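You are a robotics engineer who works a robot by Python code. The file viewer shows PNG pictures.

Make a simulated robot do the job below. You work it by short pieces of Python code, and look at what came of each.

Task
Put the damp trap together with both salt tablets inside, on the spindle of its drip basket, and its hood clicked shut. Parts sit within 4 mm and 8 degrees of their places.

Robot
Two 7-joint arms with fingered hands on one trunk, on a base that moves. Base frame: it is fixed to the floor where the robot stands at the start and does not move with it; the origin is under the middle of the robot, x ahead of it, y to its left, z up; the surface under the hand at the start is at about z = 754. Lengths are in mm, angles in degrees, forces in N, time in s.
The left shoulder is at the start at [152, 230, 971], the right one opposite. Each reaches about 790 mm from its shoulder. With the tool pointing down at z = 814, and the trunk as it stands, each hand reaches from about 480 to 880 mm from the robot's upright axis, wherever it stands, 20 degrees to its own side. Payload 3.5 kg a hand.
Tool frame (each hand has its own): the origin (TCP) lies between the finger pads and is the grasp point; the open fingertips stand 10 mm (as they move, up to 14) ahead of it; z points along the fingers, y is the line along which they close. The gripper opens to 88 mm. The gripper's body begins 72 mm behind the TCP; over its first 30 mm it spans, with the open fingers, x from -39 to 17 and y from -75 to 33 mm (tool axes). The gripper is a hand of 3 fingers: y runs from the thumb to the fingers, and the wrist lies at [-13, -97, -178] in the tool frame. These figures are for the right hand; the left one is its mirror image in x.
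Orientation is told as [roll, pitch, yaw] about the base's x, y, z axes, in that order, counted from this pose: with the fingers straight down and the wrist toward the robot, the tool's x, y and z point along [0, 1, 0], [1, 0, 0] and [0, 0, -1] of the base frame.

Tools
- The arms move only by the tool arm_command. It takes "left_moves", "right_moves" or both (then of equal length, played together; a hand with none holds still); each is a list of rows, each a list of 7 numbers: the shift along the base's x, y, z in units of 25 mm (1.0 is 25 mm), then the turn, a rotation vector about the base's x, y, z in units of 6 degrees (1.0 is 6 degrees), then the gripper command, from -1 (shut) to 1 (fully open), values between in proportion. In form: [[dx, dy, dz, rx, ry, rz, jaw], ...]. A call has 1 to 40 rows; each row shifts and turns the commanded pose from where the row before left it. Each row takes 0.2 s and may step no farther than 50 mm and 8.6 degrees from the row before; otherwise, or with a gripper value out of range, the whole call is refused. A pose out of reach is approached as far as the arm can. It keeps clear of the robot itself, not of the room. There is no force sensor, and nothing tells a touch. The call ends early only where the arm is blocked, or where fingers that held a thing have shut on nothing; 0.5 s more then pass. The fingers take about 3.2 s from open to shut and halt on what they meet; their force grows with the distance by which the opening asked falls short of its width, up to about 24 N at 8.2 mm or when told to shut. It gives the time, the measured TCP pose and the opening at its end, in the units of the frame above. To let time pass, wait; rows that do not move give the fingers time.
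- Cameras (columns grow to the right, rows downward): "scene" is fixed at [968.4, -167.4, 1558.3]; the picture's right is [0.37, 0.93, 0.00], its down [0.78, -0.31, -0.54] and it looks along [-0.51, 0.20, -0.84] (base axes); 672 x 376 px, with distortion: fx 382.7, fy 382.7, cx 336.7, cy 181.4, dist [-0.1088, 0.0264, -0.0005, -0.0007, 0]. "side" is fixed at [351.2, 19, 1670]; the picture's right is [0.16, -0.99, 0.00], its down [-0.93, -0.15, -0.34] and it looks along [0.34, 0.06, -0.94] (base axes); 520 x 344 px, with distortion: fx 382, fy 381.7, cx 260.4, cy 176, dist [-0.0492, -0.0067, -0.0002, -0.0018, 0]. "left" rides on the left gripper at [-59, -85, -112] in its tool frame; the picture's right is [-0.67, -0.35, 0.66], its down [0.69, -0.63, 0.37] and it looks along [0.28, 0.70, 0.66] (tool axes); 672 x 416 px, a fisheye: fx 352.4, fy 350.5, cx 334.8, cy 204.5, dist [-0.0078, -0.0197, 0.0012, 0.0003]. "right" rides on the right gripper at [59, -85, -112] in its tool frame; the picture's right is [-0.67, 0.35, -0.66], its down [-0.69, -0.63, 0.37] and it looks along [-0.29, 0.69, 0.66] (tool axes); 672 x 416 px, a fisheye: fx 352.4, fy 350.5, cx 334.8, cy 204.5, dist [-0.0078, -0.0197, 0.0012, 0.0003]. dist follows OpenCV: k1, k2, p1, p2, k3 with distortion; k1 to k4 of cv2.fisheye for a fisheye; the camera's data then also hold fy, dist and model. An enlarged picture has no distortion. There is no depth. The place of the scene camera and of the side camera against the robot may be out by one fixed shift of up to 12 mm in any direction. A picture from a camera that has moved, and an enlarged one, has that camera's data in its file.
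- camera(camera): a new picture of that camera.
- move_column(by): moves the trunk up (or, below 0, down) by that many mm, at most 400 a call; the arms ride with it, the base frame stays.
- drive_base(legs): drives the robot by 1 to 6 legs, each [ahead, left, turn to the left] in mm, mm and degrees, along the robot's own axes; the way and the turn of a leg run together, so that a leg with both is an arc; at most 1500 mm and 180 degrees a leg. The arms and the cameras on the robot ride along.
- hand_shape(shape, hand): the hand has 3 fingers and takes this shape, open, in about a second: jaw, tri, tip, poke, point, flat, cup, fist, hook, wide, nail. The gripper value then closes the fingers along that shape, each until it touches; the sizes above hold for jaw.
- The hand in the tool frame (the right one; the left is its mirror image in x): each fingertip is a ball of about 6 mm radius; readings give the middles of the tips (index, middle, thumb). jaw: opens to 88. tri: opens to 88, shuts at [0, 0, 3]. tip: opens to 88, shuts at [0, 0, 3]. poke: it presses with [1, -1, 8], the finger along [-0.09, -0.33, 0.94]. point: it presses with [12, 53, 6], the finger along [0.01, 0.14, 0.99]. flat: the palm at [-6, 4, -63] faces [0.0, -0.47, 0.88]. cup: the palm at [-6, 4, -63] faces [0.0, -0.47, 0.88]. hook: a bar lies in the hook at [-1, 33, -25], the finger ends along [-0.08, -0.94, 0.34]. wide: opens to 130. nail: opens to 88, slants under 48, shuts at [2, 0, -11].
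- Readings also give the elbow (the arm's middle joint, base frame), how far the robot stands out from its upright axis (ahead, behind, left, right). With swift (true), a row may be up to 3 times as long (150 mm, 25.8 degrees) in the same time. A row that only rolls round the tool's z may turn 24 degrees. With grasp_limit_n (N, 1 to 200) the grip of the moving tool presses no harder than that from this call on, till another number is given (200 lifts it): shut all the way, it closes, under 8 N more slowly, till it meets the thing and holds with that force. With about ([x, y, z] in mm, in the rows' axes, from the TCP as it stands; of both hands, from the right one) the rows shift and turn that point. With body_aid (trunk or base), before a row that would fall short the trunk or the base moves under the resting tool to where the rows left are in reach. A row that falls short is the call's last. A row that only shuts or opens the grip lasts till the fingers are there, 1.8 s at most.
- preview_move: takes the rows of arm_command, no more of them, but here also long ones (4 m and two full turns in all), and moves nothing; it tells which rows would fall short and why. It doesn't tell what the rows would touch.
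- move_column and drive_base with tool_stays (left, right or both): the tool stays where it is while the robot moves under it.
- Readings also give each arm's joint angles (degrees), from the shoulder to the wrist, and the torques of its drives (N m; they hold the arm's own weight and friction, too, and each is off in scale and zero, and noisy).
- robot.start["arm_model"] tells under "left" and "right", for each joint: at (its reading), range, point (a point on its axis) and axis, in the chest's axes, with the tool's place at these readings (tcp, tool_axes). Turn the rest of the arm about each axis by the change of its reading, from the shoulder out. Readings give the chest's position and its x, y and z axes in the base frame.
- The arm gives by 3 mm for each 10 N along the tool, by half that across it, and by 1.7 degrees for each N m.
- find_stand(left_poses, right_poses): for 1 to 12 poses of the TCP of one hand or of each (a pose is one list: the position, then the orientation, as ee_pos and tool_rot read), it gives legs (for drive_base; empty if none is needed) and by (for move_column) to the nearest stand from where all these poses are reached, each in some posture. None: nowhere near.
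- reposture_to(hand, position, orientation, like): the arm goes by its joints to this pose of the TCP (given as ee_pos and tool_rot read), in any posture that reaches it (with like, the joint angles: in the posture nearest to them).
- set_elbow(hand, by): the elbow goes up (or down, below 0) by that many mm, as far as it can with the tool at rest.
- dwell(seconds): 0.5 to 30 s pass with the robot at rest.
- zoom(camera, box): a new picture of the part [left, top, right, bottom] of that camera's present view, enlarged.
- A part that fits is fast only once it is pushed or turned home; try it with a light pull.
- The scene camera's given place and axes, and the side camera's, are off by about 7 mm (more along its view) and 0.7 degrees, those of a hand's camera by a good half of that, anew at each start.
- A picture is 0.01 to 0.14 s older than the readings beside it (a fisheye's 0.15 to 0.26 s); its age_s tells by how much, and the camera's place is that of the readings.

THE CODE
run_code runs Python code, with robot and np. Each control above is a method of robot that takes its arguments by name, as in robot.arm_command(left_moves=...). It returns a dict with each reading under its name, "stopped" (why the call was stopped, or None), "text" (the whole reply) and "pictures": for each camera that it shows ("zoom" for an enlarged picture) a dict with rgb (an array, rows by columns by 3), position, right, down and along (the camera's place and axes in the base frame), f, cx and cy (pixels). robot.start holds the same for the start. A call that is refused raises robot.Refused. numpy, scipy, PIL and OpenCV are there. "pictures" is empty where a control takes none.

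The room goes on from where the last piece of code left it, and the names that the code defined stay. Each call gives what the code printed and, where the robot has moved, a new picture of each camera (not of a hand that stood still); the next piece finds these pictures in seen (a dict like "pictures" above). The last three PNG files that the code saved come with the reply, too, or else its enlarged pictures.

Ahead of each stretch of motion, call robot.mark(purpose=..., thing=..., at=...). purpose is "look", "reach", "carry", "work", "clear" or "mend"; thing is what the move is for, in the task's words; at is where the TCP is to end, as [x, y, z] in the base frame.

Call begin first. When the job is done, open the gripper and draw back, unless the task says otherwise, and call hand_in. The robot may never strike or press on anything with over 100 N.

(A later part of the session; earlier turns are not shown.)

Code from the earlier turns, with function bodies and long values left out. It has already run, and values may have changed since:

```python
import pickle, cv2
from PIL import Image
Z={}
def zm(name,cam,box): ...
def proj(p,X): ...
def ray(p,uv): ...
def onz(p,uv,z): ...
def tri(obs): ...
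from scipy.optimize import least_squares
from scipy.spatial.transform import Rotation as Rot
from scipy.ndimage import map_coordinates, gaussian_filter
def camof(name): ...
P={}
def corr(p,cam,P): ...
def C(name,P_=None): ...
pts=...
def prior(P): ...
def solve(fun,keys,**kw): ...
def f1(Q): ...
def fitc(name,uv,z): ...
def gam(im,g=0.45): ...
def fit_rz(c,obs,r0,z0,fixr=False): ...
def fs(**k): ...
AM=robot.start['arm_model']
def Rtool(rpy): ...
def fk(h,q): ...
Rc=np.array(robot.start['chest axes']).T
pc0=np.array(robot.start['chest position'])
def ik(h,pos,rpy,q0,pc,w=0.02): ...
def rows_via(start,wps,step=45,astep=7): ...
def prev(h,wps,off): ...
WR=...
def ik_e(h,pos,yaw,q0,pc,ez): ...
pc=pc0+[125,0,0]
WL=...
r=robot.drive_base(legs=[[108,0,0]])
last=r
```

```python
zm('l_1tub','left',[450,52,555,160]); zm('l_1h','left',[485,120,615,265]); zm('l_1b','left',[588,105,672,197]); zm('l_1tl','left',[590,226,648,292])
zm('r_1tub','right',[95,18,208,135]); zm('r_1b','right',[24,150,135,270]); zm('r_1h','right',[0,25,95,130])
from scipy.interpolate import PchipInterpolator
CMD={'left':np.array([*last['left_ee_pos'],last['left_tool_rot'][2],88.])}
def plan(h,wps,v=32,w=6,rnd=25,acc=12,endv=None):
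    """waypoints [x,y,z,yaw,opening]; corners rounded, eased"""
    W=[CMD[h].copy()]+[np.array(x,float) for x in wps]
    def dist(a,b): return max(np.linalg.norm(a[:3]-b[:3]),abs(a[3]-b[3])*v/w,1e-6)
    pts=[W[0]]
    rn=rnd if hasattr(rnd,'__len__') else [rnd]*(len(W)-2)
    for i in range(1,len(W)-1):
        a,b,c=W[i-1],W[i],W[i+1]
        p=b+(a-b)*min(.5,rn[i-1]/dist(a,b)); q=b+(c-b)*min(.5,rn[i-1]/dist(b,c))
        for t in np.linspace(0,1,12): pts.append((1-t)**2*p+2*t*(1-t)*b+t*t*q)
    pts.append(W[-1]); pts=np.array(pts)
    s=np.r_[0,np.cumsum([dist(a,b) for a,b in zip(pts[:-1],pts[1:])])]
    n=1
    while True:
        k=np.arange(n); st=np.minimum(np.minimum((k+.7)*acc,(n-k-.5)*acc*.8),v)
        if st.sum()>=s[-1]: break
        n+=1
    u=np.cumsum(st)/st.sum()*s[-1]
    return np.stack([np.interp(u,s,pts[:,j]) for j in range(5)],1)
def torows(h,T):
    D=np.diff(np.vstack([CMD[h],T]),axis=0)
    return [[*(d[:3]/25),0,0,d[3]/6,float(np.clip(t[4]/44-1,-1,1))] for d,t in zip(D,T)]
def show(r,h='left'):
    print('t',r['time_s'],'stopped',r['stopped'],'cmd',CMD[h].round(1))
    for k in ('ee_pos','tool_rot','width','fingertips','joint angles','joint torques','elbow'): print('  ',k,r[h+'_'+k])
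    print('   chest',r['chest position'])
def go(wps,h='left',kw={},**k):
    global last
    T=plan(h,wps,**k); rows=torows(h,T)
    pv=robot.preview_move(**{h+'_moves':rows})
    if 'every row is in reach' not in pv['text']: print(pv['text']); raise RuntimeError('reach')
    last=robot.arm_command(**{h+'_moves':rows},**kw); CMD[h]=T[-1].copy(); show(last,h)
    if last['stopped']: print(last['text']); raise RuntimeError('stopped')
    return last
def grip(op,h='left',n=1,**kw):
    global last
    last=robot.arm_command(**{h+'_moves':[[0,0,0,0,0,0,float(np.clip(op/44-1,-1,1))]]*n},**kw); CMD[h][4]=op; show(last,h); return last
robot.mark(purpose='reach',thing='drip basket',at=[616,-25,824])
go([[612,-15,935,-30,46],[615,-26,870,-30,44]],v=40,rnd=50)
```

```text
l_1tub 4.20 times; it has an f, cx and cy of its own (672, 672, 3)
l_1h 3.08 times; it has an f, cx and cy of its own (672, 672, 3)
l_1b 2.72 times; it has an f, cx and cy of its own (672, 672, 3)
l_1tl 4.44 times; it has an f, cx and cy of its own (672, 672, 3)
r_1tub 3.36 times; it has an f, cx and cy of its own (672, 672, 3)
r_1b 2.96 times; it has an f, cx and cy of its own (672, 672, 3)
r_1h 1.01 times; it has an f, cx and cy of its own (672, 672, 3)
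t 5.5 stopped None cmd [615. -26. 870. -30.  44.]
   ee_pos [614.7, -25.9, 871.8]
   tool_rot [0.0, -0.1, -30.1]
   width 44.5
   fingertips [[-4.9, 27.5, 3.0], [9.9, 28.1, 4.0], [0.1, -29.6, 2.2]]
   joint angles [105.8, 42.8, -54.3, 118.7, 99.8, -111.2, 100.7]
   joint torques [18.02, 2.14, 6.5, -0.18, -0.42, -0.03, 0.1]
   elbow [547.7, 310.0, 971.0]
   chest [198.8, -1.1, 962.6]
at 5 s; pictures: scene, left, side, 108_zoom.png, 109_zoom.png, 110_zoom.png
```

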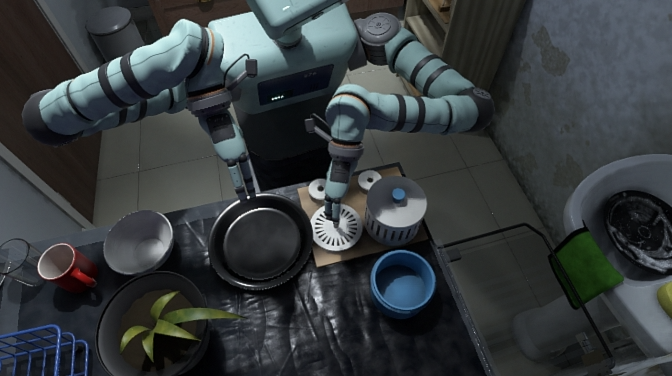

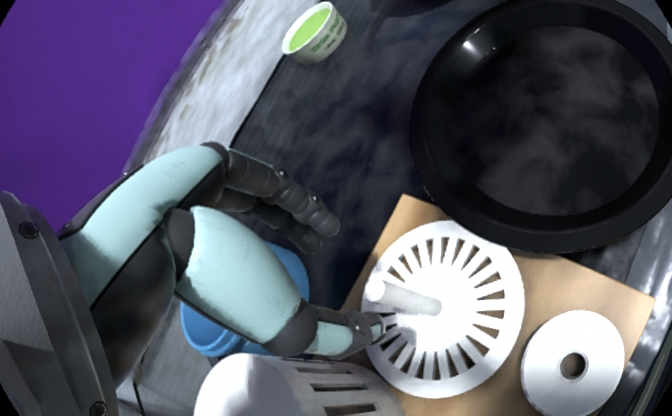

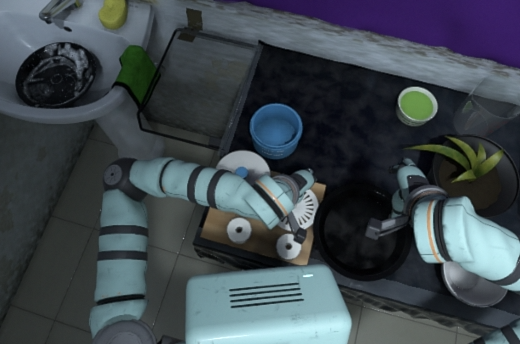

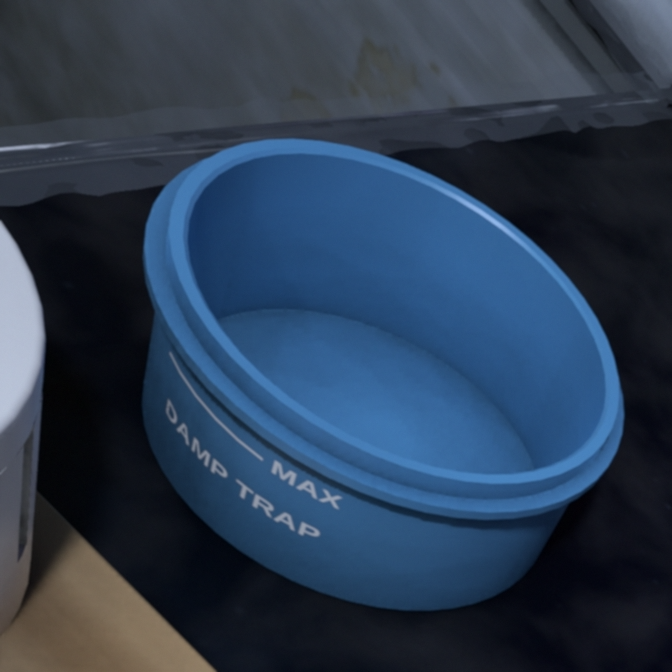

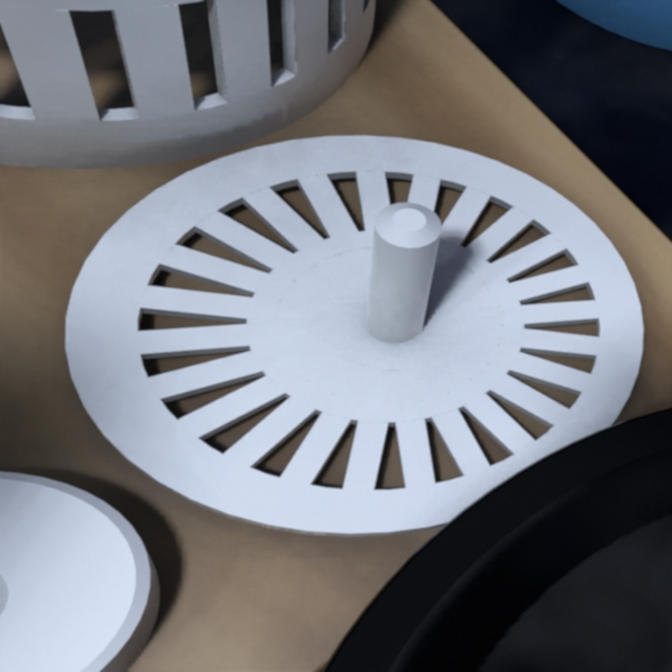

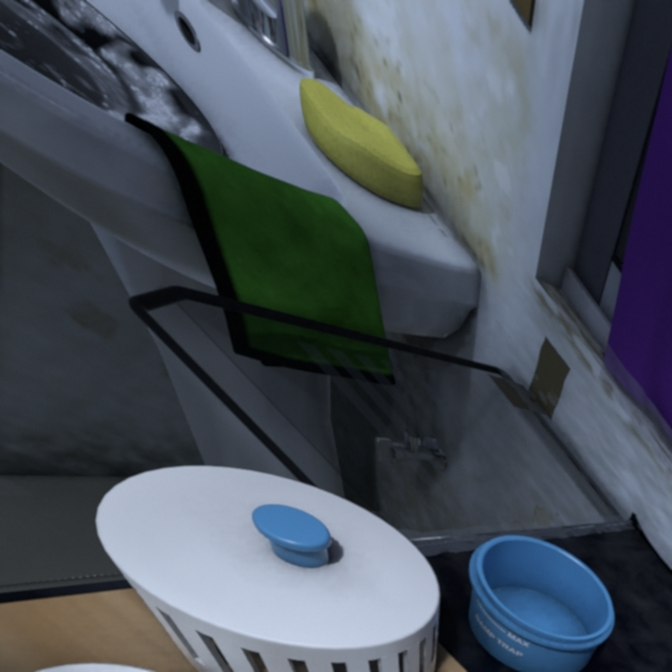

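```python
Z['l_2']=seen['left']
zm('l_2b','left',[350,210,535,405]); zm('l_2t','left',[515,300,660,416]); zm('r_2b','right',[20,130,135,270]); zm('sc_2b','scene',[305,195,370,255])
def side(*ims):
    h=max(i.shape[0] for i in ims); return np.hstack([np.pad(i,((0,h-i.shape[0]),(0,0),(0,0))) for i in ims])
def tips(r,h='left'): return np.array(r[h+'_ee_pos'])+np.array(r[h+'_fingertips'])@Rtool(r[h+'_tool_rot']).T
def draw(name,Xs=(),cs=(),im=None,cam=None):
    im=(Z[name]['rgb'] if im is None else im).copy(); c=C(name) if cam is None else cam
    for X in Xs:
        u=proj(c,X)[0]; cv2.drawMarker(im,tuple(int(round(a)) for a in u),(255,0,0),cv2.MARKER_CROSS,9,1)
    for (x,y,z,r) in cs:
        a=np.linspace(0,2*np.pi,60,endpoint=False)
        for u in proj(c,np.c_[x+r*np.cos(a),y+r*np.sin(a),np.full(60,z)]):
            if np.abs(u).max()<3000: cv2.circle(im,tuple(int(round(a)) for a in u),1,(255,60,0),-1)
    return im
sp=[P['spx'],P['spy'],P['spz']]
Image.fromarray(side(draw('l_2b',[sp,*tips(last)],[(616,-24.6,765.5,60.2)]),draw('l_2t',[[P['trx'],P['try'],P['trz']]]))).save('a.png')
Image.fromarray(side(draw('r_2b',[sp,*tips(last)]),draw('sc_2b',[sp,*tips(last)]))).save('b.png')
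Image.fromarray(np.vstack([side(draw('l_1b',[sp]),draw('l_1h',[[P['knx'],P['kny'],P['knz']]])),side(draw('l_1tl',[[P['tlx'],P['tly'],P['tlz']]]),draw('l_1tub',[],[(800.2,48.8,820.5,57)]))])).save('c.png')
```

```text
l_2b 2.57 times; it has an f, cx and cy of its own (672, 672, 3)
l_2t 1.04 times; it has an f, cx and cy of its own (672, 672, 3)
r_2b 2.78 times; it has an f, cx and cy of its own (672, 672, 3)
sc_2b 6.26 times; it has an f, cx and cy of its own (378, 672, 3)
at 5 s; pictures: a.png, b.png, c.png
```

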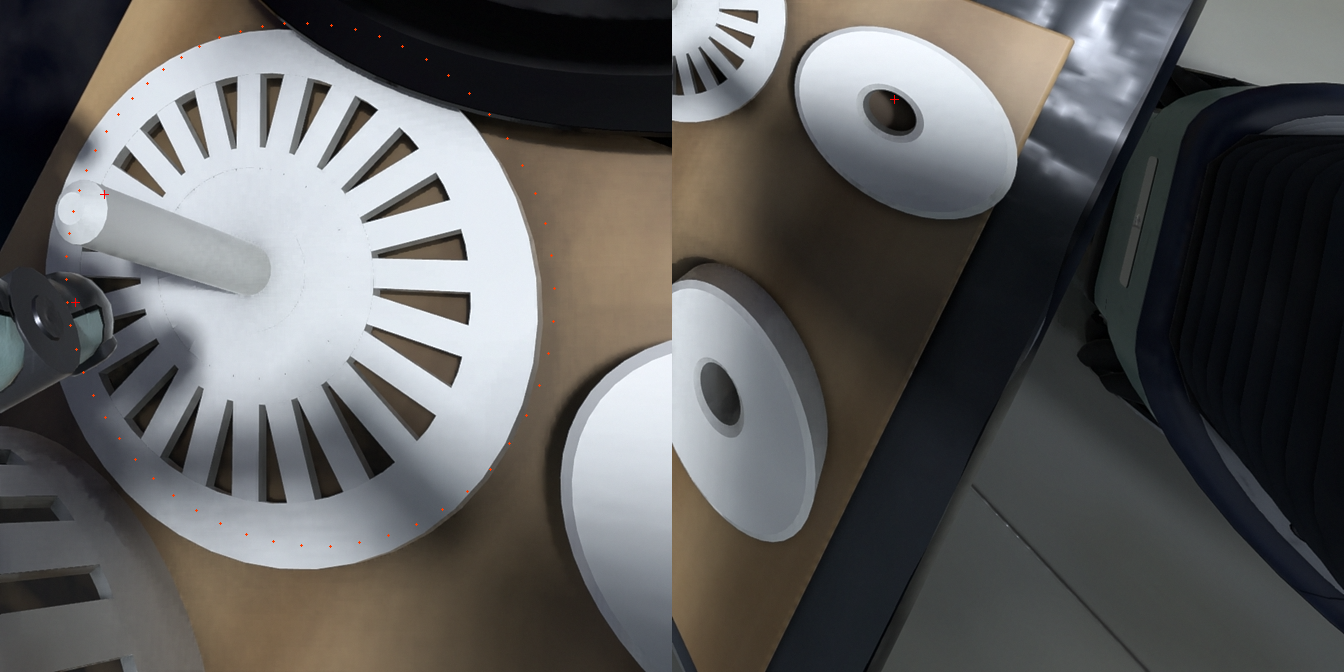

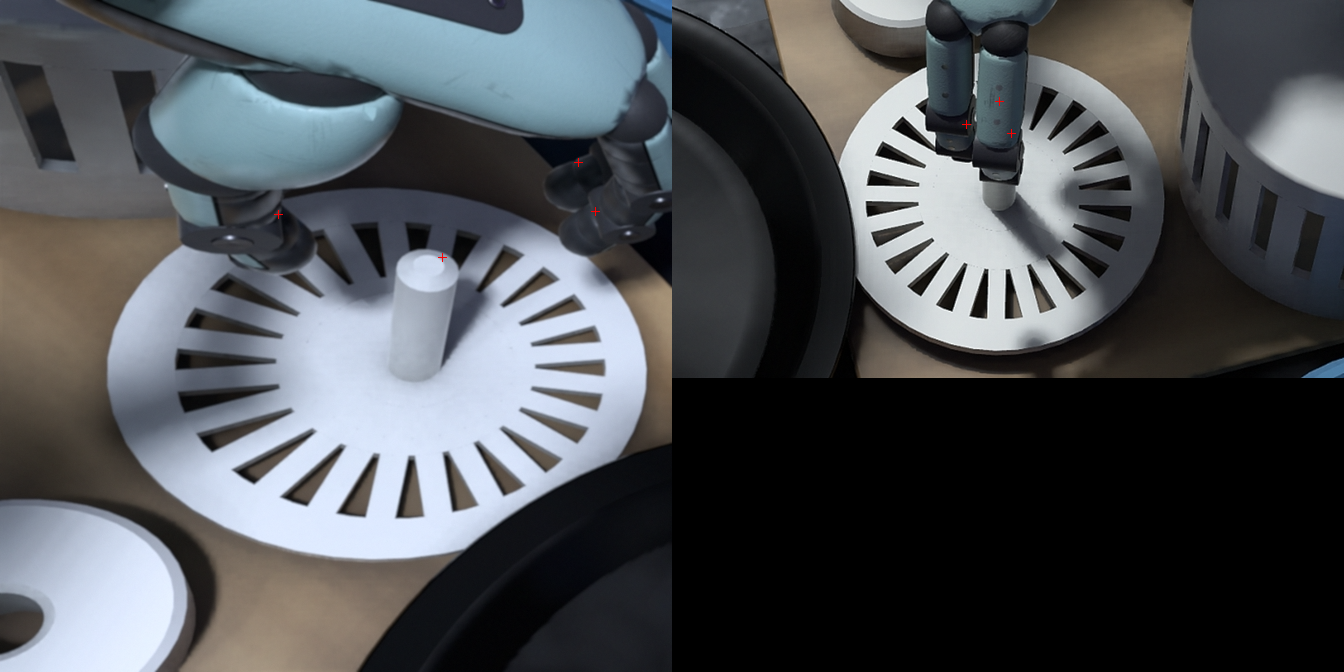

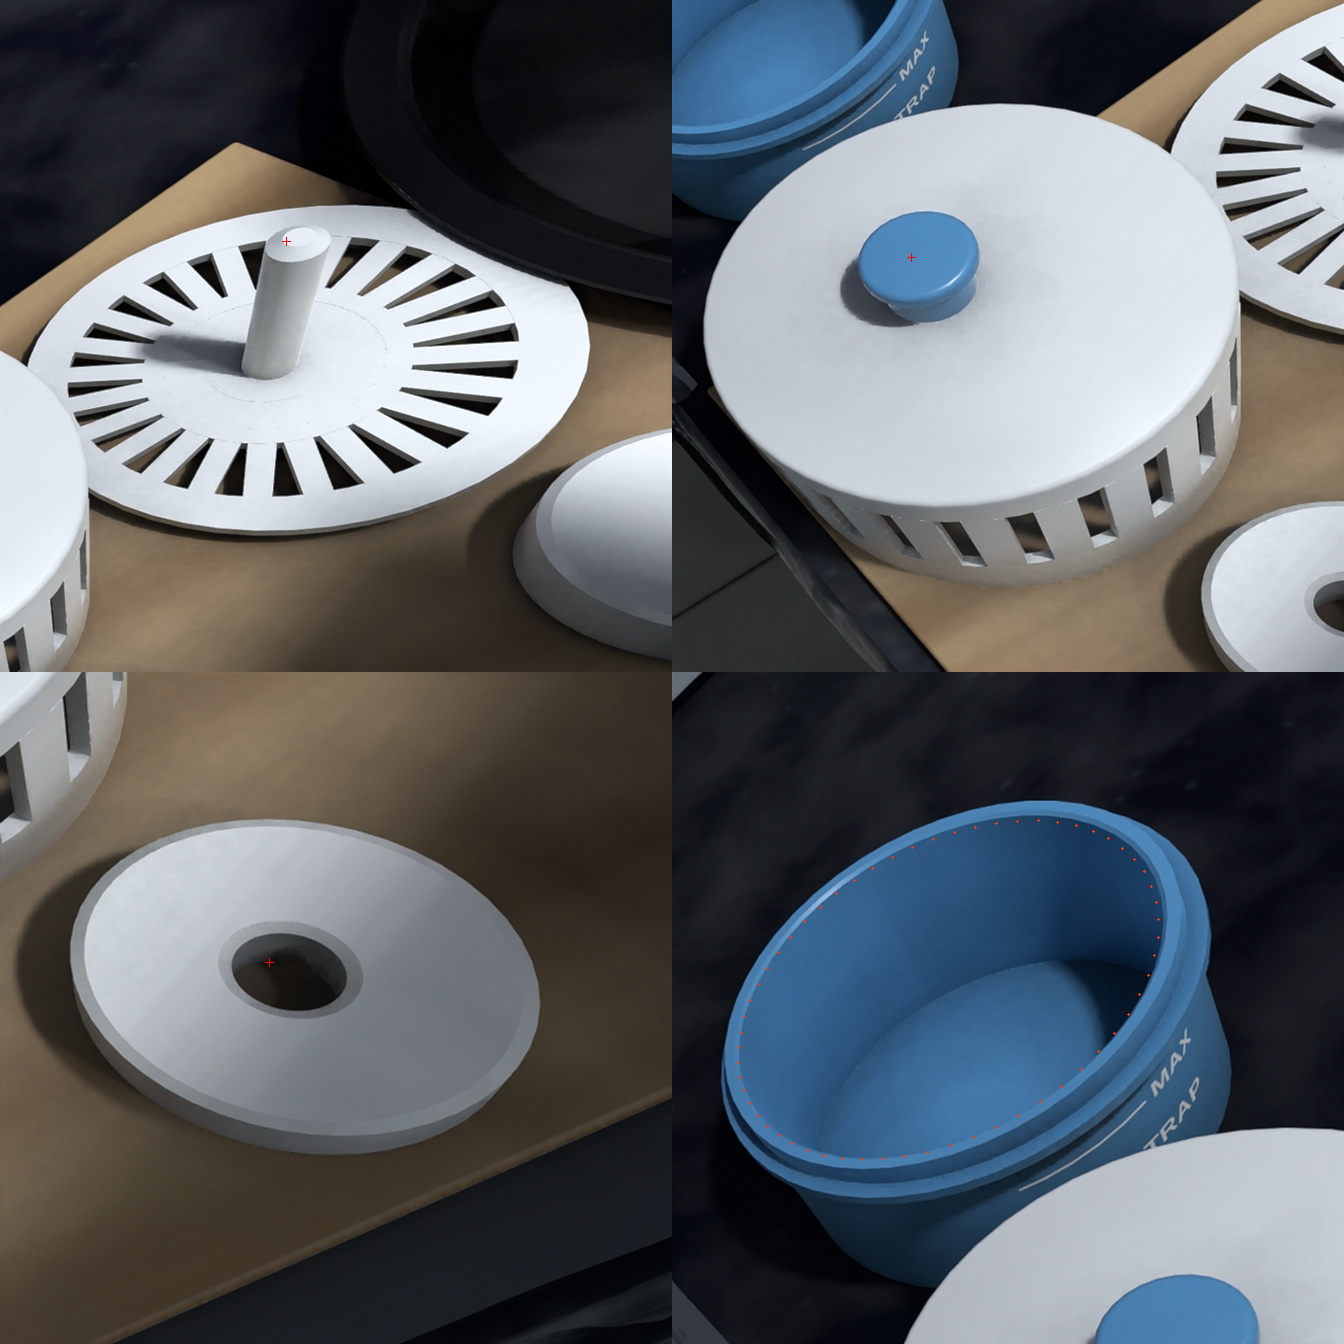

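```python
import re
def shot(name):
    c=camof(name)
    if c in ('scene','side'): return None
    m=re.match(r'[lr]_(\d+)',name); return c[0]+'S'+(m.group(1) if m else '0')+'_'
def C(name,P_=None):
    Q=P if P_ is None else P_
    c=corr(Z[name],camof(name),Q); s=shot(name)
    if s and s+'0' in Q: c=corr(c,s,Q)
    return c
pts['sp']+=[('l_2b',(70,210)),('l_1b',(298,236)),('r_1b',(408,219)),('r_2b',(428,266))]
pts['tr']+=[('l_2t',(217,112.5))]; pts['tl']+=[('l_2t',(46.5,396)),('l_1tl',(289,298))]; pts['kn']+=[('l_1h',(246,254))]
pts['c1']=[('l_b',(590,418)),('si_t',(499,335)),('l_2t',(402,40))]
pts['c2']=[('l_b',(174,242)),('si_b',(443,43)),('r_p',(376,24)),('sc_p',(498,264)),('l_1b',(237,142))]
P.update(c1x=479.5,c1y=-75,c1z=752,c2x=688,c2y=-98,c2z=752)
T2=tips(last)
known=[('r_2b',T2[0],(582,233),6),('r_2b',T2[1],(568,187),6),('r_2b',T2[2],(292,246),6)]
EDG=[]; CIR={}
def addshots():
    names=[n for o in pts.values() for n,_ in o]+[k[0] for k in known]+[e[0] for e in EDG]
    for n in names:
        s=shot(n)
        if s and s+'0' not in P:
            for i in range(6): P[f'{s}{i}']=0.
def f2(Q):
    cache={}
    def CC(n):
        if n not in cache: cache[n]=C(n,Q)
        return cache[n]
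    r=[prior(Q),np.array([Q[k]/(0.5 if int(k[-1])<3 else 0.1) for k in Q if k[1]=='S'])]
    for k,o in pts.items():
        X=[Q[k+a] for a in 'xyz']
        for n,uv in o: r.append((proj(CC(n),X)[0]-uv)/1.5)
    for n,X,uv,s in known: r.append((proj(CC(n),X)[0]-uv)/s)
    for n,cn,uv in EDG:
        x,y,z,rad=[Q[k] for k in CIR[cn]]
        r.append((np.linalg.norm(onz(CC(n),uv,z)[:,:2]-[x,y],axis=1)-rad)/0.25*np.sqrt(6/len(uv)))
    return np.concatenate(r)
def BA():
    addshots(); s,sd=solve(f2,list(P),loss='soft_l1',f_scale=2)
    print('cost',round(s.cost,1),len(s.fun)); print({k:(round(float(P[k]),2),round(float(sd[k]),1)) for k in P if k[1]!='S'}); print({k:round(float(P[k]),2) for k in P if k[1]=='S'})
    return s
kk=known; known=[]; s=BA()
for n,X,uv,_ in kk: print(proj(C(n),X),uv)
known=kk; s=BA()
for n,X,uv,_ in kk: print(proj(C(n),X),uv)
```

```text
cost 17.5 130
{'scene0': (6.87, 4.2), 'scene1': (3.17, 4.4), 'scene2': (7.74, 4.1), 'scene3': (-0.01, 0.3), 'scene4': (-0.14, 0.3), 'scene5': (-0.29, 0.3), 'side0': (2.19, 4.4), 'side1': (2.34, 4.7), 'side2': (14.06, 3.5), 'side3': (0.39, 0.3), 'side4': (0.16, 0.3), 'side5': (-0.19, 0.2), 'left0': (4.03, 2.2), 'left1': (-1.29, 1.7), 'left2': (-1.19, 1.9), 'left3': (0.19, 0.2), 'left4': (-0.07, 0.2), 'left5': (0.07, 0.2), 'right0': (1.6, 1.9), 'right1': (-5.4, 2.3), 'right2': (-0.47, 1.8), 'right3': (0.1, 0.2), 'right4': (-0.01, 0.2), 'right5': (0.07, 0.2), 'spx': (613.06, 2.1), 'spy': (-23.39, 1.8), 'spz': (845.46, 2.3), 'knx': (639.72, 2.2), 'kny': (103.51, 1.9), 'knz': (880.83, 2.3), 'tlx': (534.29, 2.0), 'tly': (94.17, 1.9), 'tlz': (788.53, 2.3), 'trx': (515.31, 1.9), 'try': (-24.15, 1.7), 'trz': (789.22, 2.5), 'gcx': (764.3, 3.4), 'gcy': (401.1, 3.6), 'gcz': (751.86, 4.5), 'c1x': (479.35, 1.9), 'c1y': (-72.75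, 1.7), 'c1z': (761.77, 2.9), 'c2x': (684.14, 2.4), 'c2y': (-95.12, 2.0), 'c2z': (764.09, 2.7)}
{'rS0_0': -0.26, 'rS0_1': -0.01, 'rS0_2': -0.29, 'rS0_3': -0.01, 'rS0_4': -0.11, 'rS0_5': -0.02, 'lS0_0': -0.18, 'lS0_1': -0.14, 'lS0_2': -0.31, 'lS0_3': 0.06, 'lS0_4': 0.01, 'lS0_5': -0.04, 'lS2_0': 0.14, 'lS2_1': -0.06, 'lS2_2': -0.07, 'lS2_3': -0.02, 'lS2_4': 0.02, 'lS2_5': 0.01, 'lS1_0': 0.17, 'lS1_1': 0.15, 'lS1_2': 0.34, 'lS1_3': -0.02, 'lS1_4': -0.04, 'lS1_5': 0.04, 'rS1_0': 0.35, 'rS1_1': 0.27, 'rS1_2': 0.33, 'rS1_3': -0.05, 'rS1_4': 0.13, 'rS1_5': -0.04, 'rS2_0': -0.02, 'rS2_1': -0.43, 'rS2_2': -0.06, 'rS2_3': 0.07, 'rS2_4': -0.01, 'rS2_5': 0.06}
[[592.26911797 232.44849359]] (582, 233)
[[575.45706488 183.44614964]] (568, 187)
[[275.55575292 239.40739653]] (292, 246)
cost 22.3 136
{'scene0': (7.0, 4.0), 'scene1': (2.65, 4.3), 'scene2': (6.6, 3.5), 'scene3': (-0.0, 0.3), 'scene4': (-0.13, 0.3), 'scene5': (-0.3, 0.2), 'side0': (1.99, 4.3), 'side1': (1.97, 4.6), 'side2': (12.8, 3.2), 'side3': (0.41, 0.3), 'side4': (0.17, 0.3), 'side5': (-0.19, 0.2), 'left0': (3.06, 1.2), 'left1': (-1.58, 1.4), 'left2': (-1.92, 1.8), 'left3': (0.2, 0.2), 'left4': (-0.08, 0.2), 'left5': (0.07, 0.1), 'right0': (2.4, 1.6), 'right1': (-6.06, 1.6), 'right2': (-1.46, 1.7), 'right3': (0.1, 0.2), 'right4': (0.0, 0.2), 'right5': (0.08, 0.2), 'spx': (613.23, 1.2), 'spy': (-23.19, 1.0), 'spz': (846.69, 2.1), 'knx': (639.88, 1.3), 'kny': (103.73, 1.2), 'knz': (882.09, 2.1), 'tlx': (534.44, 1.2), 'tly': (94.4, 1.2), 'tlz': (789.76, 2.3), 'trx': (515.45, 1.2), 'try': (-23.94, 1.0), 'trz': (790.41, 2.4), 'gcx': (764.48, 2.7), 'gcy': (401.34, 3.2), 'gcz': (753.18, 4.4), 'c1x': (479.5, 1.1), 'c1y': (-72.55, 1.1), 'c1z': (762.96, 2.8), 'c2x': (684.34, 1.5), 'c2y': (-94.95, 1.1), 'c2z': (765.31, 2.6)}
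{'rS0_0': -0.29, 'rS0_1': -0.01, 'rS0_2': -0.26, 'rS0_3': -0.0, 'rS0_4': -0.11, 'rS0_5': -0.02, 'lS0_0': -0.18, 'lS0_1': -0.15, 'lS0_2': -0.31, 'lS0_3': 0.06, 'lS0_4': 0.01, 'lS0_5': -0.04, 'lS2_0': 0.13, 'lS2_1': -0.05, 'lS2_2': -0.1, 'lS2_3': -0.02, 'lS2_4': 0.02, 'lS2_5': 0.01, 'lS1_0': 0.15, 'lS1_1': 0.14, 'lS1_2': 0.34, 'lS1_3': -0.02, 'lS1_4': -0.04, 'lS1_5': 0.03, 'rS1_0': 0.36, 'rS1_1': 0.27, 'rS1_2': 0.34, 'rS1_3': -0.05, 'rS1_4': 0.13, 'rS1_5': -0.04, 'rS2_0': 0.03, 'rS2_1': -0.44, 'rS2_2': -0.12, 'rS2_3': 0.07, 'rS2_4': -0.01, 'rS2_5': 0.07}
[[591.44375806 235.52787588]] (582, 233)
[[574.67323307 186.68510547]] (568, 187)
[[276.05703861 243.15779158]] (292, 246)
at 5 s; pictures: none, as the robot has not moved
```

```python
def circ(c,a): return np.c_[c[0]+c[3]*np.cos(a),c[1]+c[3]*np.sin(a),np.full(len(a),c[2])]
def snap(name,c,pol,w=5,shift=8,n=120,thr=4,tol=0.35,arc=None,cam=None):
    """pol=+1: brighter inside"""
    cam=C(name) if cam is None else cam
    g=gaussian_filter(Z[name]['rgb'].astype(float).mean(2),1.0); H,W=g.shape
    a=np.linspace(0,2*np.pi,n,endpoint=False) if arc is None else np.radians(np.linspace(*arc,n))
    u=proj(cam,circ(c,a)); t=proj(cam,circ(c,a+1e-3))-u; nr=np.c_[t[:,1],-t[:,0]]; nr/=np.linalg.norm(nr,axis=1)[:,None]
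    o=proj(cam,circ([*c[:3],c[3]+.5],a))-u; nr*=np.sign((nr*o).sum(1))[:,None]
    ok=(u[:,0]>10)&(u[:,0]<W-10)&(u[:,1]>10)&(u[:,1]<H-10); u=u[ok]; nr=nr[ok]
    if len(u)<10: return np.zeros((0,2))
    def G(p,nr):
        f=lambda q: map_coordinates(g,[q[...,1],q[...,0]],order=1,mode='nearest')
        d=f(p-nr)-f(p+nr); return np.abs(d) if pol==0 else pol*d
    if shift:
        best=max(((np.clip(G(u+[dx,dy],nr),-20,20).sum(),dx,dy) for dx in range(-shift,shift+1) for dy in range(-shift,shift+1)))
        u=u+best[1:]
    ss=np.arange(-w,w+.01,.125)
    pr=G(u[:,None]+ss[None,:,None]*nr[:,None],nr[:,None]); pr=gaussian_filter(pr,(0,4)); k=pr.argmax(1)
    ok=(pr.max(1)>thr)&(k>0)&(k<len(ss)-1); e=(u+ss[k][:,None]*nr)[ok]
    if len(e)<8: return np.zeros((0,2))
    X=onz(cam,e,c[2])[:,:2]; rng=np.random.default_rng(0); bi=None
    def cf(X):
        s=np.linalg.lstsq(np.c_[2*(X-c[:2]),np.ones(len(X))],((X-c[:2])**2).sum(1),rcond=None)[0]; return s[:2]+c[:2],np.sqrt(abs(s[2]+s[0]**2+s[1]**2))
    for _ in range(200):
        m,r=cf(X[rng.choice(len(X),3,replace=False)]); i=np.abs(np.linalg.norm(X-m,axis=1)-r)<tol
        if bi is None or i.sum()>bi.sum(): bi=i
    m,r=cf(X[bi]); bi=np.abs(np.linalg.norm(X-m,axis=1)-r)<tol*1.3
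    return e[bi]
def C(name,P_=None):
    Q=P if P_ is None else P_
    c=corr(Z[name],camof(name),Q); s=shot(name)
    if s and s+'0' in Q: c=corr(c,s,Q)
    if s and s[2:]=='0_':
        R=Rot.from_euler('z',Q['b0t'],degrees=True).as_matrix()
        c['position']=R@c['position']+[Q['b0x'],Q['b0y'],0]
        for k in ('right','down','along'): c[k]=R@c[k]
    return c
P.update(b0x=0.,b0y=0.,b0t=0.)
def prior(P):
    r=[P['b0x']/4,P['b0y']/4,P['b0t']/.4]
    for c,(st,sr) in {'scene':(8,.5),'side':(8,.5),'left':(2.5,.27),'right':(2.5,.27)}.items():
        r+=[P[f'{c}{i}']/st for i in range(3)]+[P[f'{c}{i}']/sr for i in range(3,6)]
    return np.array(r)
for z in (826,830,834): print(z,fitc('sc_tub',[(196,150),(310,35),(460,180),(350,292),(240,252)],z),fitc('l_tub',[(78,410),(370,159),(465,240),(160,501)],z))
P.update(ux=794.,uy=48.5,uz=831.,ur=56.,bz=777.,br=59.,tsz=788.,tsr=28.9,thz=788.,thr=7.2)
CIR={'tub':('ux','uy','uz','ur'),'bk':('spx','spy','bz','br'),'trs':('trx','try','tsz','tsr'),'tls':('tlx','tly','tsz','tsr'),'trh':('trx','try','thz','thr'),'tlh':('tlx','tly','thz','thr')}
todo=[(n,'tub',-1) for n in ('sc_tub','si_tub','r_tub','l_tub','l_1tub','r_1tub')]+[(n,'bk',1) for n in ('sc_b','si_b','r_b','l_b','l_1b','r_1b','l_2b','r_2b')]+[(n,c,p) for n in ('sc_t','si_t','r_t','l_b','l_2t') for c,p in (('trs',1),('trh',-1))]+[(n,c,p) for n in ('sc_t','si_t','r_tl','l_tl','l_1tl','l_2t') for c,p in (('tls',1),('tlh',-1))]
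def mark_edges(n,E):
    im=Z[n]['rgb'].copy()
    for e in E:
        for u in e: cv2.circle(im,tuple(int(round(a)) for a in u),2,(255,0,0),-1)
    return im
for it in range(2):
    EDG=[(n,c,snap(n,[P[k] for k in CIR[c]],p)) for n,c,p in todo]; EDG=[e for e in EDG if len(e[2])>20]
    s=BA()
for n,c,e in EDG: print(n,c,len(e),fitc(n,e,P[CIR[c][2]]))
for n,X,uv,_ in known: print(proj(C(n),X),uv)
```

```text
826 [792.1  50.1  56.2] [799.   47.1  56.7]
830 [793.1  48.9  55.9] [794.5  48.6  56.1]
834 [794.1  47.7  55.6] [789.9  50.   55.4]
cost 48.5 4169
{'scene0': (8.22, 2.3), 'scene1': (3.9, 2.6), 'scene2': (2.93, 2.2), 'scene3': (0.14, 0.1), 'scene4': (-0.25, 0.1), 'scene5': (-0.53, 0.1), 'side0': (4.72, 3.0), 'side1': (-0.97, 2.6), 'side2': (9.93, 2.2), 'side3': (0.18, 0.2), 'side4': (-0.02, 0.2), 'side5': (-0.26, 0.1), 'left0': (3.48, 1.1), 'left1': (-2.62, 1.3), 'left2': (-2.92, 1.7), 'left3': (-0.0, 0.1), 'left4': (-0.12, 0.1), 'left5': (0.06, 0.1), 'right0': (4.6, 1.5), 'right1': (-6.03, 1.0), 'right2': (-1.35, 1.6), 'right3': (0.11, 0.1), 'right4': (-0.24, 0.1), 'right5': (-0.04, 0.1), 'spx': (612.82, 1.2), 'spy': (-23.43, 1.0), 'spz': (846.22, 2.1), 'knx': (638.68, 1.2), 'kny': (103.78, 1.2), 'knz': (882.58, 2.1), 'tlx': (533.09, 1.1), 'tly': (94.36, 1.1), 'tlz': (790.27, 2.2), 'trx': (514.22, 1.0), 'try': (-24.21, 0.9), 'trz': (790.24, 2.2), 'gcx': (762.87, 2.3), 'gcy': (402.92, 3.0), 'gcz': (754.08, 4.0), 'c1x': (478.23, 1.1), 'c1y': (-73.07, 1.0), 'c1z': (763.04, 2.6), 'c2x': (683.78, 1.4), 'c2y': (-95.2, 1.1), 'c2z': (764.29, 2.4), 'b0x': (-2.11, 0.7), 'b0y': (0.71, 1.1), 'b0t': (-0.05, 0.1), 'ux': (793.26, 1.5), 'uy': (49.41, 1.3), 'uz': (830.88, 2.1), 'ur': (55.98, 0.2), 'bz': (776.55, 2.2), 'br': (59.46, 0.2), 'tsz': (788.31, 2.2), 'tsr': (29.0, 0.1), 'thz':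 (788.33, 2.2), 'thr': (7.12, 0.0)}
{'rS0_0': -0.1, 'rS0_1': -0.05, 'rS0_2': -0.14, 'rS0_3': 0.04, 'rS0_4': -0.02, 'rS0_5': 0.05, 'lS0_0': -0.49, 'lS0_1': -0.45, 'lS0_2': -0.56, 'lS0_3': 0.12, 'lS0_4': -0.07, 'lS0_5': -0.09, 'lS2_0': 0.34, 'lS2_1': 0.21, 'lS2_2': -0.39, 'lS2_3': -0.04, 'lS2_4': -0.0, 'lS2_5': -0.0, 'lS1_0': 0.24, 'lS1_1': 0.12, 'lS1_2': 1.14, 'lS1_3': -0.07, 'lS1_4': 0.06, 'lS1_5': 0.1, 'rS1_0': 0.04, 'rS1_1': 0.19, 'rS1_2': 0.75, 'rS1_3': -0.08, 'rS1_4': 0.02, 'rS1_5': -0.11, 'rS2_0': 0.2, 'rS2_1': -0.31, 'rS2_2': -0.6, 'rS2_3': 0.05, 'rS2_4': -0.03, 'rS2_5': 0.04}
cost 48.4 4165
{'scene0': (8.27, 2.3), 'scene1': (3.96, 2.6), 'scene2': (2.88, 2.2), 'scene3': (0.14, 0.1), 'scene4': (-0.25, 0.1), 'scene5': (-0.52, 0.1), 'side0': (4.81, 3.0), 'side1': (-0.96, 2.6), 'side2': (9.88, 2.2), 'side3': (0.18, 0.2), 'side4': (-0.03, 0.2), 'side5': (-0.26, 0.1), 'left0': (3.5, 1.1), 'left1': (-2.61, 1.3), 'left2': (-2.92, 1.7), 'left3': (-0.0, 0.1), 'left4': (-0.12, 0.1), 'left5': (0.06, 0.1), 'right0': (4.61, 1.5), 'right1': (-6.01, 1.0), 'right2': (-1.36, 1.6), 'right3': (0.11, 0.1), 'right4': (-0.24, 0.1), 'right5': (-0.04, 0.1), 'spx': (612.82, 1.2), 'spy': (-23.43, 1.0), 'spz': (846.19, 2.1), 'knx': (638.68, 1.2), 'kny': (103.78, 1.2), 'knz': (882.56, 2.1), 'tlx': (533.09, 1.1), 'tly': (94.37, 1.1), 'tlz': (790.25, 2.2), 'trx': (514.21, 1.0), 'try': (-24.2, 0.9), 'trz': (790.22, 2.2), 'gcx': (762.88, 2.3), 'gcy': (402.94, 3.0), 'gcz': (754.05, 4.0), 'c1x': (478.22, 1.1), 'c1y': (-73.06, 1.0), 'c1z': (763.02, 2.6), 'c2x': (683.78, 1.4), 'c2y': (-95.2, 1.1), 'c2z': (764.25, 2.4), 'b0x': (-2.12, 0.7), 'b0y': (0.72, 1.1), 'b0t': (-0.05, 0.1), 'ux': (793.27, 1.5), 'uy': (49.42, 1.3), 'uz': (830.85, 2.1), 'ur': (55.98, 0.2), 'bz': (776.51, 2.2), 'br': (59.47, 0.2),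 'tsz': (788.29, 2.2), 'tsr': (29.0, 0.1), 'thz': (788.31, 2.2), 'thr': (7.12, 0.0)}
{'rS0_0': -0.1, 'rS0_1': -0.04, 'rS0_2': -0.14, 'rS0_3': 0.04, 'rS0_4': -0.02, 'rS0_5': 0.05, 'lS0_0': -0.5, 'lS0_1': -0.45, 'lS0_2': -0.57, 'lS0_3': 0.12, 'lS0_4': -0.07, 'lS0_5': -0.09, 'lS2_0': 0.34, 'lS2_1': 0.21, 'lS2_2': -0.38, 'lS2_3': -0.04, 'lS2_4': -0.0, 'lS2_5': -0.0, 'lS1_0': 0.25, 'lS1_1': 0.12, 'lS1_2': 1.14, 'lS1_3': -0.07, 'lS1_4': 0.06, 'lS1_5': 0.11, 'rS1_0': 0.04, 'rS1_1': 0.19, 'rS1_2': 0.75, 'rS1_3': -0.08, 'rS1_4': 0.02, 'rS1_5': -0.11, 'rS2_0': 0.2, 'rS2_1': -0.31, 'rS2_2': -0.6, 'rS2_3': 0.05, 'rS2_4': -0.03, 'rS2_5': 0.04}
sc_tub tub 90 [793.2  49.4  56. ]
si_tub tub 117 [793.2  49.5  56.1]
r_tub tub 120 [793.3  49.4  55.9]
l_tub tub 116 [793.2  49.4  55.9]
l_1tub tub 112 [793.4  49.5  56. ]
r_1tub tub 120 [793.3  49.4  56. ]
sc_b bk 106 [612.9 -23.5  59.5]
si_b bk 106 [612.8 -23.4  59.5]
r_b bk 106 [612.8 -23.4  59.5]
l_b bk 102 [612.9 -23.5  59.6]
l_1b bk 90 [612.8 -23.4  59.5]
r_1b bk 106 [612.8 -23.5  59.5]
l_2b bk 96 [612.8 -23.5  59.4]
r_2b bk 97 [612.8 -23.4  59.4]
sc_t trs 120 [514.2 -24.2  29. ]
sc_t trh 120 [514.2 -24.2   7.1]
si_t trs 120 [514.1 -24.2  29. ]
si_t trh 120 [514.2 -24.2   7.1]
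r_t trs 120 [514.3 -24.3  29. ]
r_t trh 120 [514.2 -24.3   7.1]
l_b trs 120 [514.2 -24.1  29. ]
l_b trh 120 [514.2 -24.2   7.1]
l_2t trs 120 [514.2 -24.3  29.1]
l_2t trh 120 [514.3 -24.2   7.1]
sc_t tls 84 [533.   94.4  28.9]
sc_t tlh 120 [533.1  94.4   7.1]
si_t tls 119 [533.1  94.3  29. ]
si_t tlh 120 [533.2  94.4   7.1]
r_tl tls 114 [533.1  94.4  29. ]
r_tl tlh 120 [533.1  94.3   7.1]
l_tl tls 109 [533.1  94.4  29. ]
l_tl tlh 120 [533.1  94.4   7.1]
l_1tl tls 119 [533.1  94.4  29. ]
l_1tl tlh 120 [533.1  94.4   7.1]
l_2t tls 77 [533.1  94.4  29. ]
l_2t tlh 120 [533.2  94.4   7.1]
[[590.70106936 233.58250005]] (582, 233)
[[574.26623977 184.95522558]] (568, 187)
[[276.88939447 240.47871977]] (292, 246)
at 5 s; pictures: none, as the robot has not moved
```

```python
robot.mark(purpose='reach',thing='drip basket',at=[612,-24.5,834])
go([[612.0,-24.6,832.5,-30,30]],v=16,acc=8)
grip(0,grasp_limit_n=16)
grip(0,n=1)
zm('l_3b','left',[280,160,560,416]); zm('r_3b','right',[20,130,135,270]); zm('l_3f','left',[295,200,400,305])
```

```text
t 7.0 stopped None cmd [612.  -24.6 832.5 -30.   30. ]
   ee_pos [611.8, -24.0, 832.9]
   tool_rot [0.0, -0.1, -30.1]
   width 28.6
   fingertips [[-4.8, 21.1, 3.0], [8.9, 20.8, 4.1], [0.3, -20.5, 2.1]]
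   joint angles [101.0, 42.3, -56.5, 121.3, 93.4, -109.3, 101.0]
   joint torques [17.16, 2.02, 6.84, -0.05, -0.46, 0.03, 0.02]
   elbow [551.0, 309.8, 944.1]
   chest [198.8, -1.1, 962.6]
t 8.7 stopped None cmd [612.  -24.6 832.5 -30.    0. ]
   ee_pos [611.8, -24.1, 833.0]
   tool_rot [0.0, -0.1, -30.1]
   width 4.3
   fingertips [[-4.3, 5.9, 2.4], [9.0, 7.3, 3.1], [-0.6, -9.9, 2.2]]
   joint angles [101.0, 42.3, -56.5, 121.3, 93.4, -109.3, 101.0]
   joint torques [17.17, 2.44, 6.97, -0.05, -0.46, 0.02, 0.04]
   elbow [551.0, 309.8, 944.1]
   chest [198.8, -1.2, 962.6]
t 9.1 stopped None cmd [612.  -24.6 832.5 -30.    0. ]
   ee_pos [611.9, -24.0, 832.9]
   tool_rot [0.0, -0.1, -30.1]
   width 4.9
   fingertips [[-5.2, 5.4, 3.2], [9.0, 7.3, 3.1], [-0.6, -9.9, 2.2]]
   joint angles [101.0, 42.3, -56.5, 121.3, 93.4, -109.3, 101.0]
   joint torques [17.57, 2.28, 7.01, 0.01, -0.41, 0.05, 0.05]
   elbow [551.0, 309.8, 944.1]
   chest [198.9, -1.1, 962.6]
l_3b 1.75 times; it has an f, cx and cy of its own (672, 672, 3)
r_3b 2.78 times; it has an f, cx and cy of its own (672, 672, 3)
l_3f 6.11 times; it has an f, cx and cy of its own (672, 672, 3)
at 9 s; pictures: scene, left, side, 122_zoom.png, 123_zoom.png, 124_zoom.png
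```

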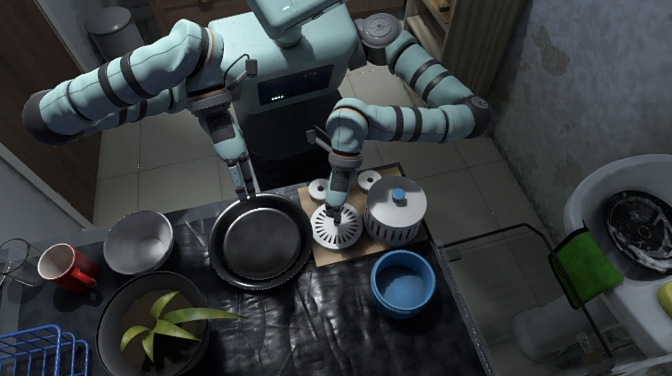

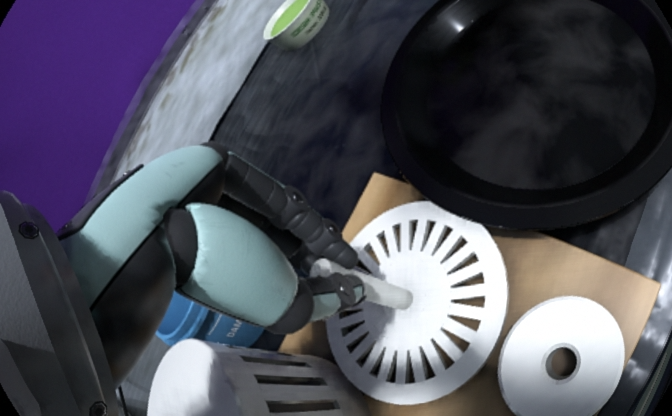

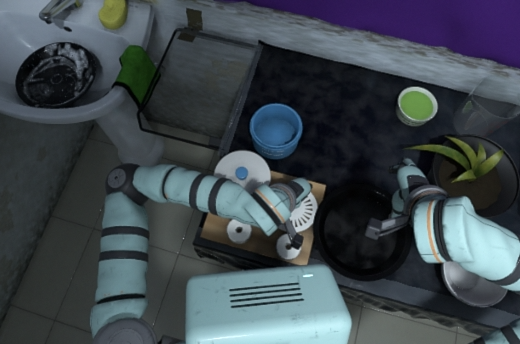

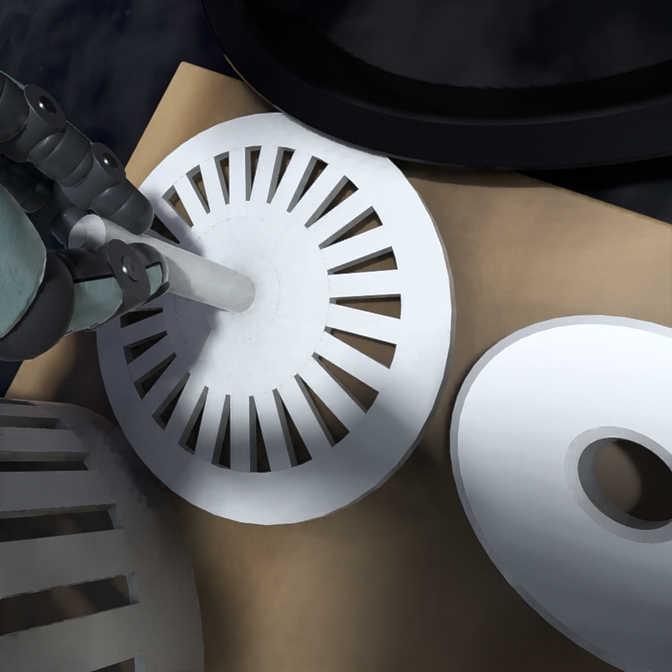

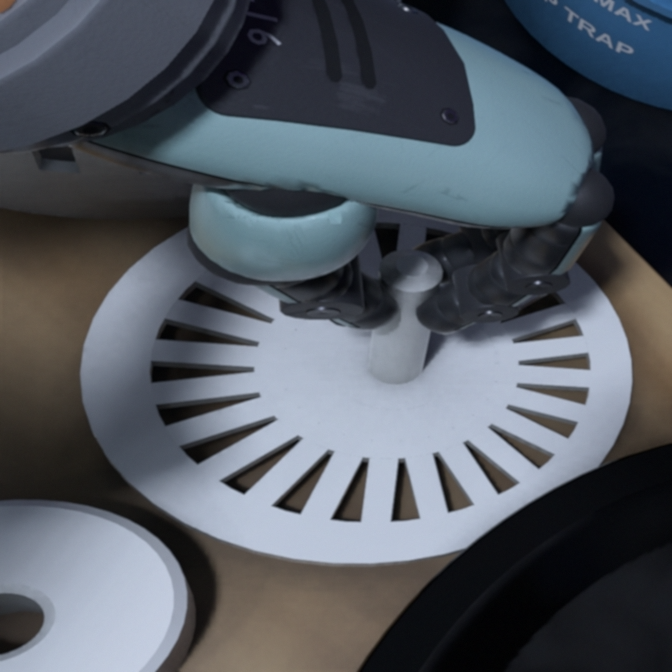

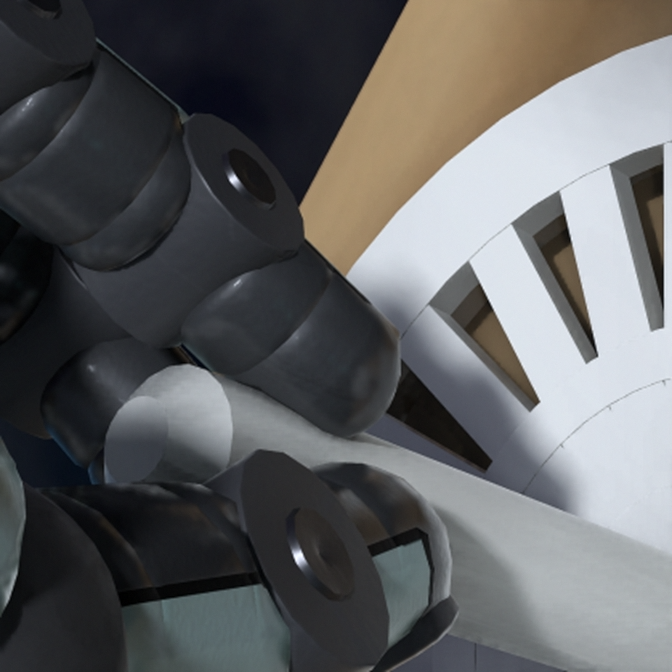

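```python
def nvec(a,b): 
    n=np.array([np.tan(np.radians(a)),np.tan(np.radians(b)),1]); return n/np.linalg.norm(n)
def fitpose(x0,E,PT=(),fixtilt=False,pz=None):
    """x=[cx,cy,cz,lean toward +x,lean toward +y]; E: (name,uv,h,r); PT: (name,uv,h)"""
    cams={e[0]:C(e[0]) for e in list(E)+list(PT)}
    def f(x):
        n=nvec(*x[3:]); r=[]
        for nm,uv,h,rad in E:
            c=cams[nm]; o=x[:3]+h*n; d=ray(c,uv); t=((o-c['position'])@n)/(d@n)
            r.append(np.linalg.norm(c['position']+d*t[:,None]-o,axis=1)-rad)
        for nm,uv,h in PT: r.append((proj(cams[nm],x[:3]+h*n)[0]-uv)*.7)
        if fixtilt: r.append(100*(x[3:]-x0[3:]))
        if pz: r.append([pz*(x[2]-x0[2])])
        return np.concatenate(r)
    x0=np.array(x0,float); s=least_squares(f,x0,loss='soft_l1',f_scale=.4)
    return s.x.round(2),round(float(np.sqrt(np.mean(s.fun**2))),2)
def snapT(name,x,h,rad,pol,**k):
    """snap to a circle of a tilted body"""
    n=nvec(*x[3:]); R=Rot.align_vectors([[0,0,1]],[n])[0].as_matrix(); c=dict(C(name))
    c['position']=R@(c['position']-x[:3])
    for a in ('right','down','along'): c[a]=R@c[a]
    return (name,snap(name,np.array([0,0,h,rad]),pol,cam=c,**k),h,rad)
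def intool(X,r=None,h='left'):
    r=r or last; return (Rtool(r[h+'_tool_rot']).T@(np.array(X)-r[h+'_ee_pos'])).round(1)
zm('sc_3b','scene',[300,195,375,258])
x=np.array([609,-23,776.5,0,0])
for it in range(2):
    E=[snapT(n,x,0,P['br'],1,shift=14 if it==0 else 3) for n in ('l_3b','r_3b','sc_3b')]
    x,e=fitpose(x,E); print(x,e,[len(a[1]) for a in E])
for a in E: print(a[0],fitpose(x,[a]),fitc(a[0],a[1],776.5))
print('top',tri([(C('l_3f'),(135,440)),(C('r_3b'),(414,267))]), x[:3]+69.7*nvec(*x[3:]))
e=snap('l_3b',[P[k] for k in CIR['trs']],1); print('tablet check',fitc('l_3b',e,P['tsz']))
print('plate',fitc('sc_p',[(144,205),(335,27),(487,160),(300,339),(200,76),(450,75)],779),fitc('r_p',[(104,315),(365,51),(631,315),(370,587),(188,117)],779), onz(C('l_3b'),[(283,113),(335,139),(388,157)],778))
print(intool(x[:3]))
```

```text
sc_3b 5.95 times; it has an f, cx and cy of its own (378, 672, 3)
[ 6.0915e+02 -2.1560e+01  7.7671e+02  9.4000e-01  1.0000e-02] 0.29 [90, 77, 77]
[ 6.0915e+02 -2.1570e+01  7.7671e+02  9.4000e-01 -1.0000e-02] 0.29 [88, 76, 78]
l_3b (array([ 6.0936e+02, -2.1660e+01,  7.7628e+02,  6.9000e-01, -2.5000e-01]), 0.05) [609.1 -21.5  59.2]
r_3b (array([ 6.095e+02, -2.173e+01,  7.753e+02,  6.500e-01, -3.800e-01]), 0.05) [609.1 -21.9  59.2]
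sc_3b (array([ 6.0910e+02, -2.1250e+01,  7.7705e+02,  9.9000e-01, -1.4000e-01]), 0.11) [608.8 -21.2  59.7]
top (array([610.7, -22.3, 845.3]), [array([0.1, 0.5, 0.2]), array([-0.1, -0.5, -0.2])]) [610.2934535  -21.58216331 846.40061892]
tablet check [514.3 -24.7  28.8]
plate [ 581.9 -191.5  116.7] [ 582.6 -191.5  117.1] [[617.69771874 -79.50019057 778.        ]
 [597.3667585  -75.29319727 778.        ]
 [580.53529976 -73.96433815 778.        ]]
[ 0.7 -3.7 56.2]
at 9 s; pictures: 126_zoom.png
```

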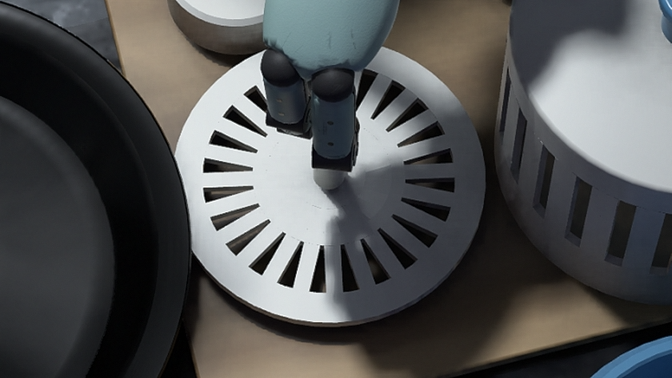

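```python
np.set_printoptions(suppress=True,linewidth=160)
robot.mark(purpose='carry',thing='drip basket',at=[796,47,890])
T1=plan('left',[[655,-26.6,833.3,-30,0]],v=9,acc=6)
sv=CMD['left'].copy(); CMD['left']=T1[-1].copy()
T2_=plan('left',[[668,-28,921,-30,0],[706,-19,923,-30,0],[796,47,921,-30,0],[796,47,906,-30,0]],v=26,acc=8,rnd=[25,20,10])
CMD['left']=sv; T=np.vstack([T1,T2_]); print(len(T))
B=T[:,:3]+[-2.8,3.0,-55.8]
print(np.c_[B,np.linalg.norm(B[:,:2]-[638.7,103.8],axis=1)-123.2,np.linalg.norm(B[:,:2]-[582,-191.5],axis=1)-176.5,np.linalg.norm(B[:,:2]-[793.3,49.4],axis=1)-124].round(1))
def run(T,h='left',**kw):
    global last
    rows=torows(h,T); pv=robot.preview_move(**{h+'_moves':rows})
    if 'every row is in reach' not in pv['text']: print(pv['text']); raise RuntimeError('reach')
    last=robot.arm_command(**{h+'_moves':rows},**kw); CMD[h]=T[-1].copy(); show(last,h)
    if last['stopped']: print(last['text']); raise RuntimeError('stopped')
run(T)
zm('l_4b','left',[300,170,550,416]); zm('r_4b','right',[95,5,225,135]); zm('sc_4b','scene',[360,240,450,325])
```

```text
20
[[ 612.8  -21.8  776.8    5.    -4.    70. ]
 [ 620.6  -22.1  776.9    4.    -2.8   62.9]
 [ 628.4  -22.5  777.1    3.5   -1.2   55.9]
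 [ 636.1  -22.9  777.2    3.5    0.6   49. ]
 [ 643.9  -23.2  777.3    3.9    2.8   42.1]
 [ 650.1  -23.5  777.5    4.6    4.8   36.7]
 [ 652.2  -23.6  777.5    4.9    5.5   34.9]
 [ 653.   -23.7  783.     5.1    5.7   34.2]
 [ 655.   -23.9  796.2    5.5    6.3   32.5]
 [ 658.1  -24.2  817.2    6.3    7.3   30. ]
 [ 661.9  -24.6  842.5    7.3    8.5   26.8]
 [ 674.5  -22.7  863.6    8.3   16.    14.9]
 [ 698.7  -15.8  866.8   10.6   34.4   -9.1]
 [ 720.8   -3.1  866.8   11.6   57.5  -34.5]
 [ 741.5   12.1  866.3   14.6   82.1  -60.1]
 [ 762.1   27.2  865.9   22.   106.8  -85.7]
 [ 779.9   40.2  865.5   31.6  128.2 -107.7]
 [ 791.9   49.1  862.4   39.5  142.8 -122.6]
 [ 793.2   50.   853.3   40.4  144.3 -123.4]
 [ 793.2   50.   850.2   40.4  144.3 -123.4]]
t 13.4 stopped None cmd [796.  47. 906. -30.   0.]
   ee_pos [796.7, 46.2, 905.9]
   tool_rot [0.0, -0.1, -30.1]
   width 4.3
   fingertips [[-5.2, 5.4, 3.2], [9.0, 7.3, 3.1], [-0.6, -9.9, 2.2]]
   joint angles [103.7, 41.4, -42.4, 79.7, 95.9, -101.3, 55.7]
   joint torques [21.62, 3.08, 6.57, 1.2, -0.24, 0.33, 0.06]
   elbow [552.6, 306.1, 958.6]
   chest [200.9, -0.6, 959.5]
l_4b 1.98 times; it has an f, cx and cy of its own (672, 672, 3)
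r_4b 2.94 times; it has an f, cx and cy of its own (672, 672, 3)
sc_4b 4.26 times; it has an f, cx and cy of its own (378, 672, 3)
at 13 s; pictures: scene, left, side, 129_zoom.png, 130_zoom.png, 131_zoom.png
```

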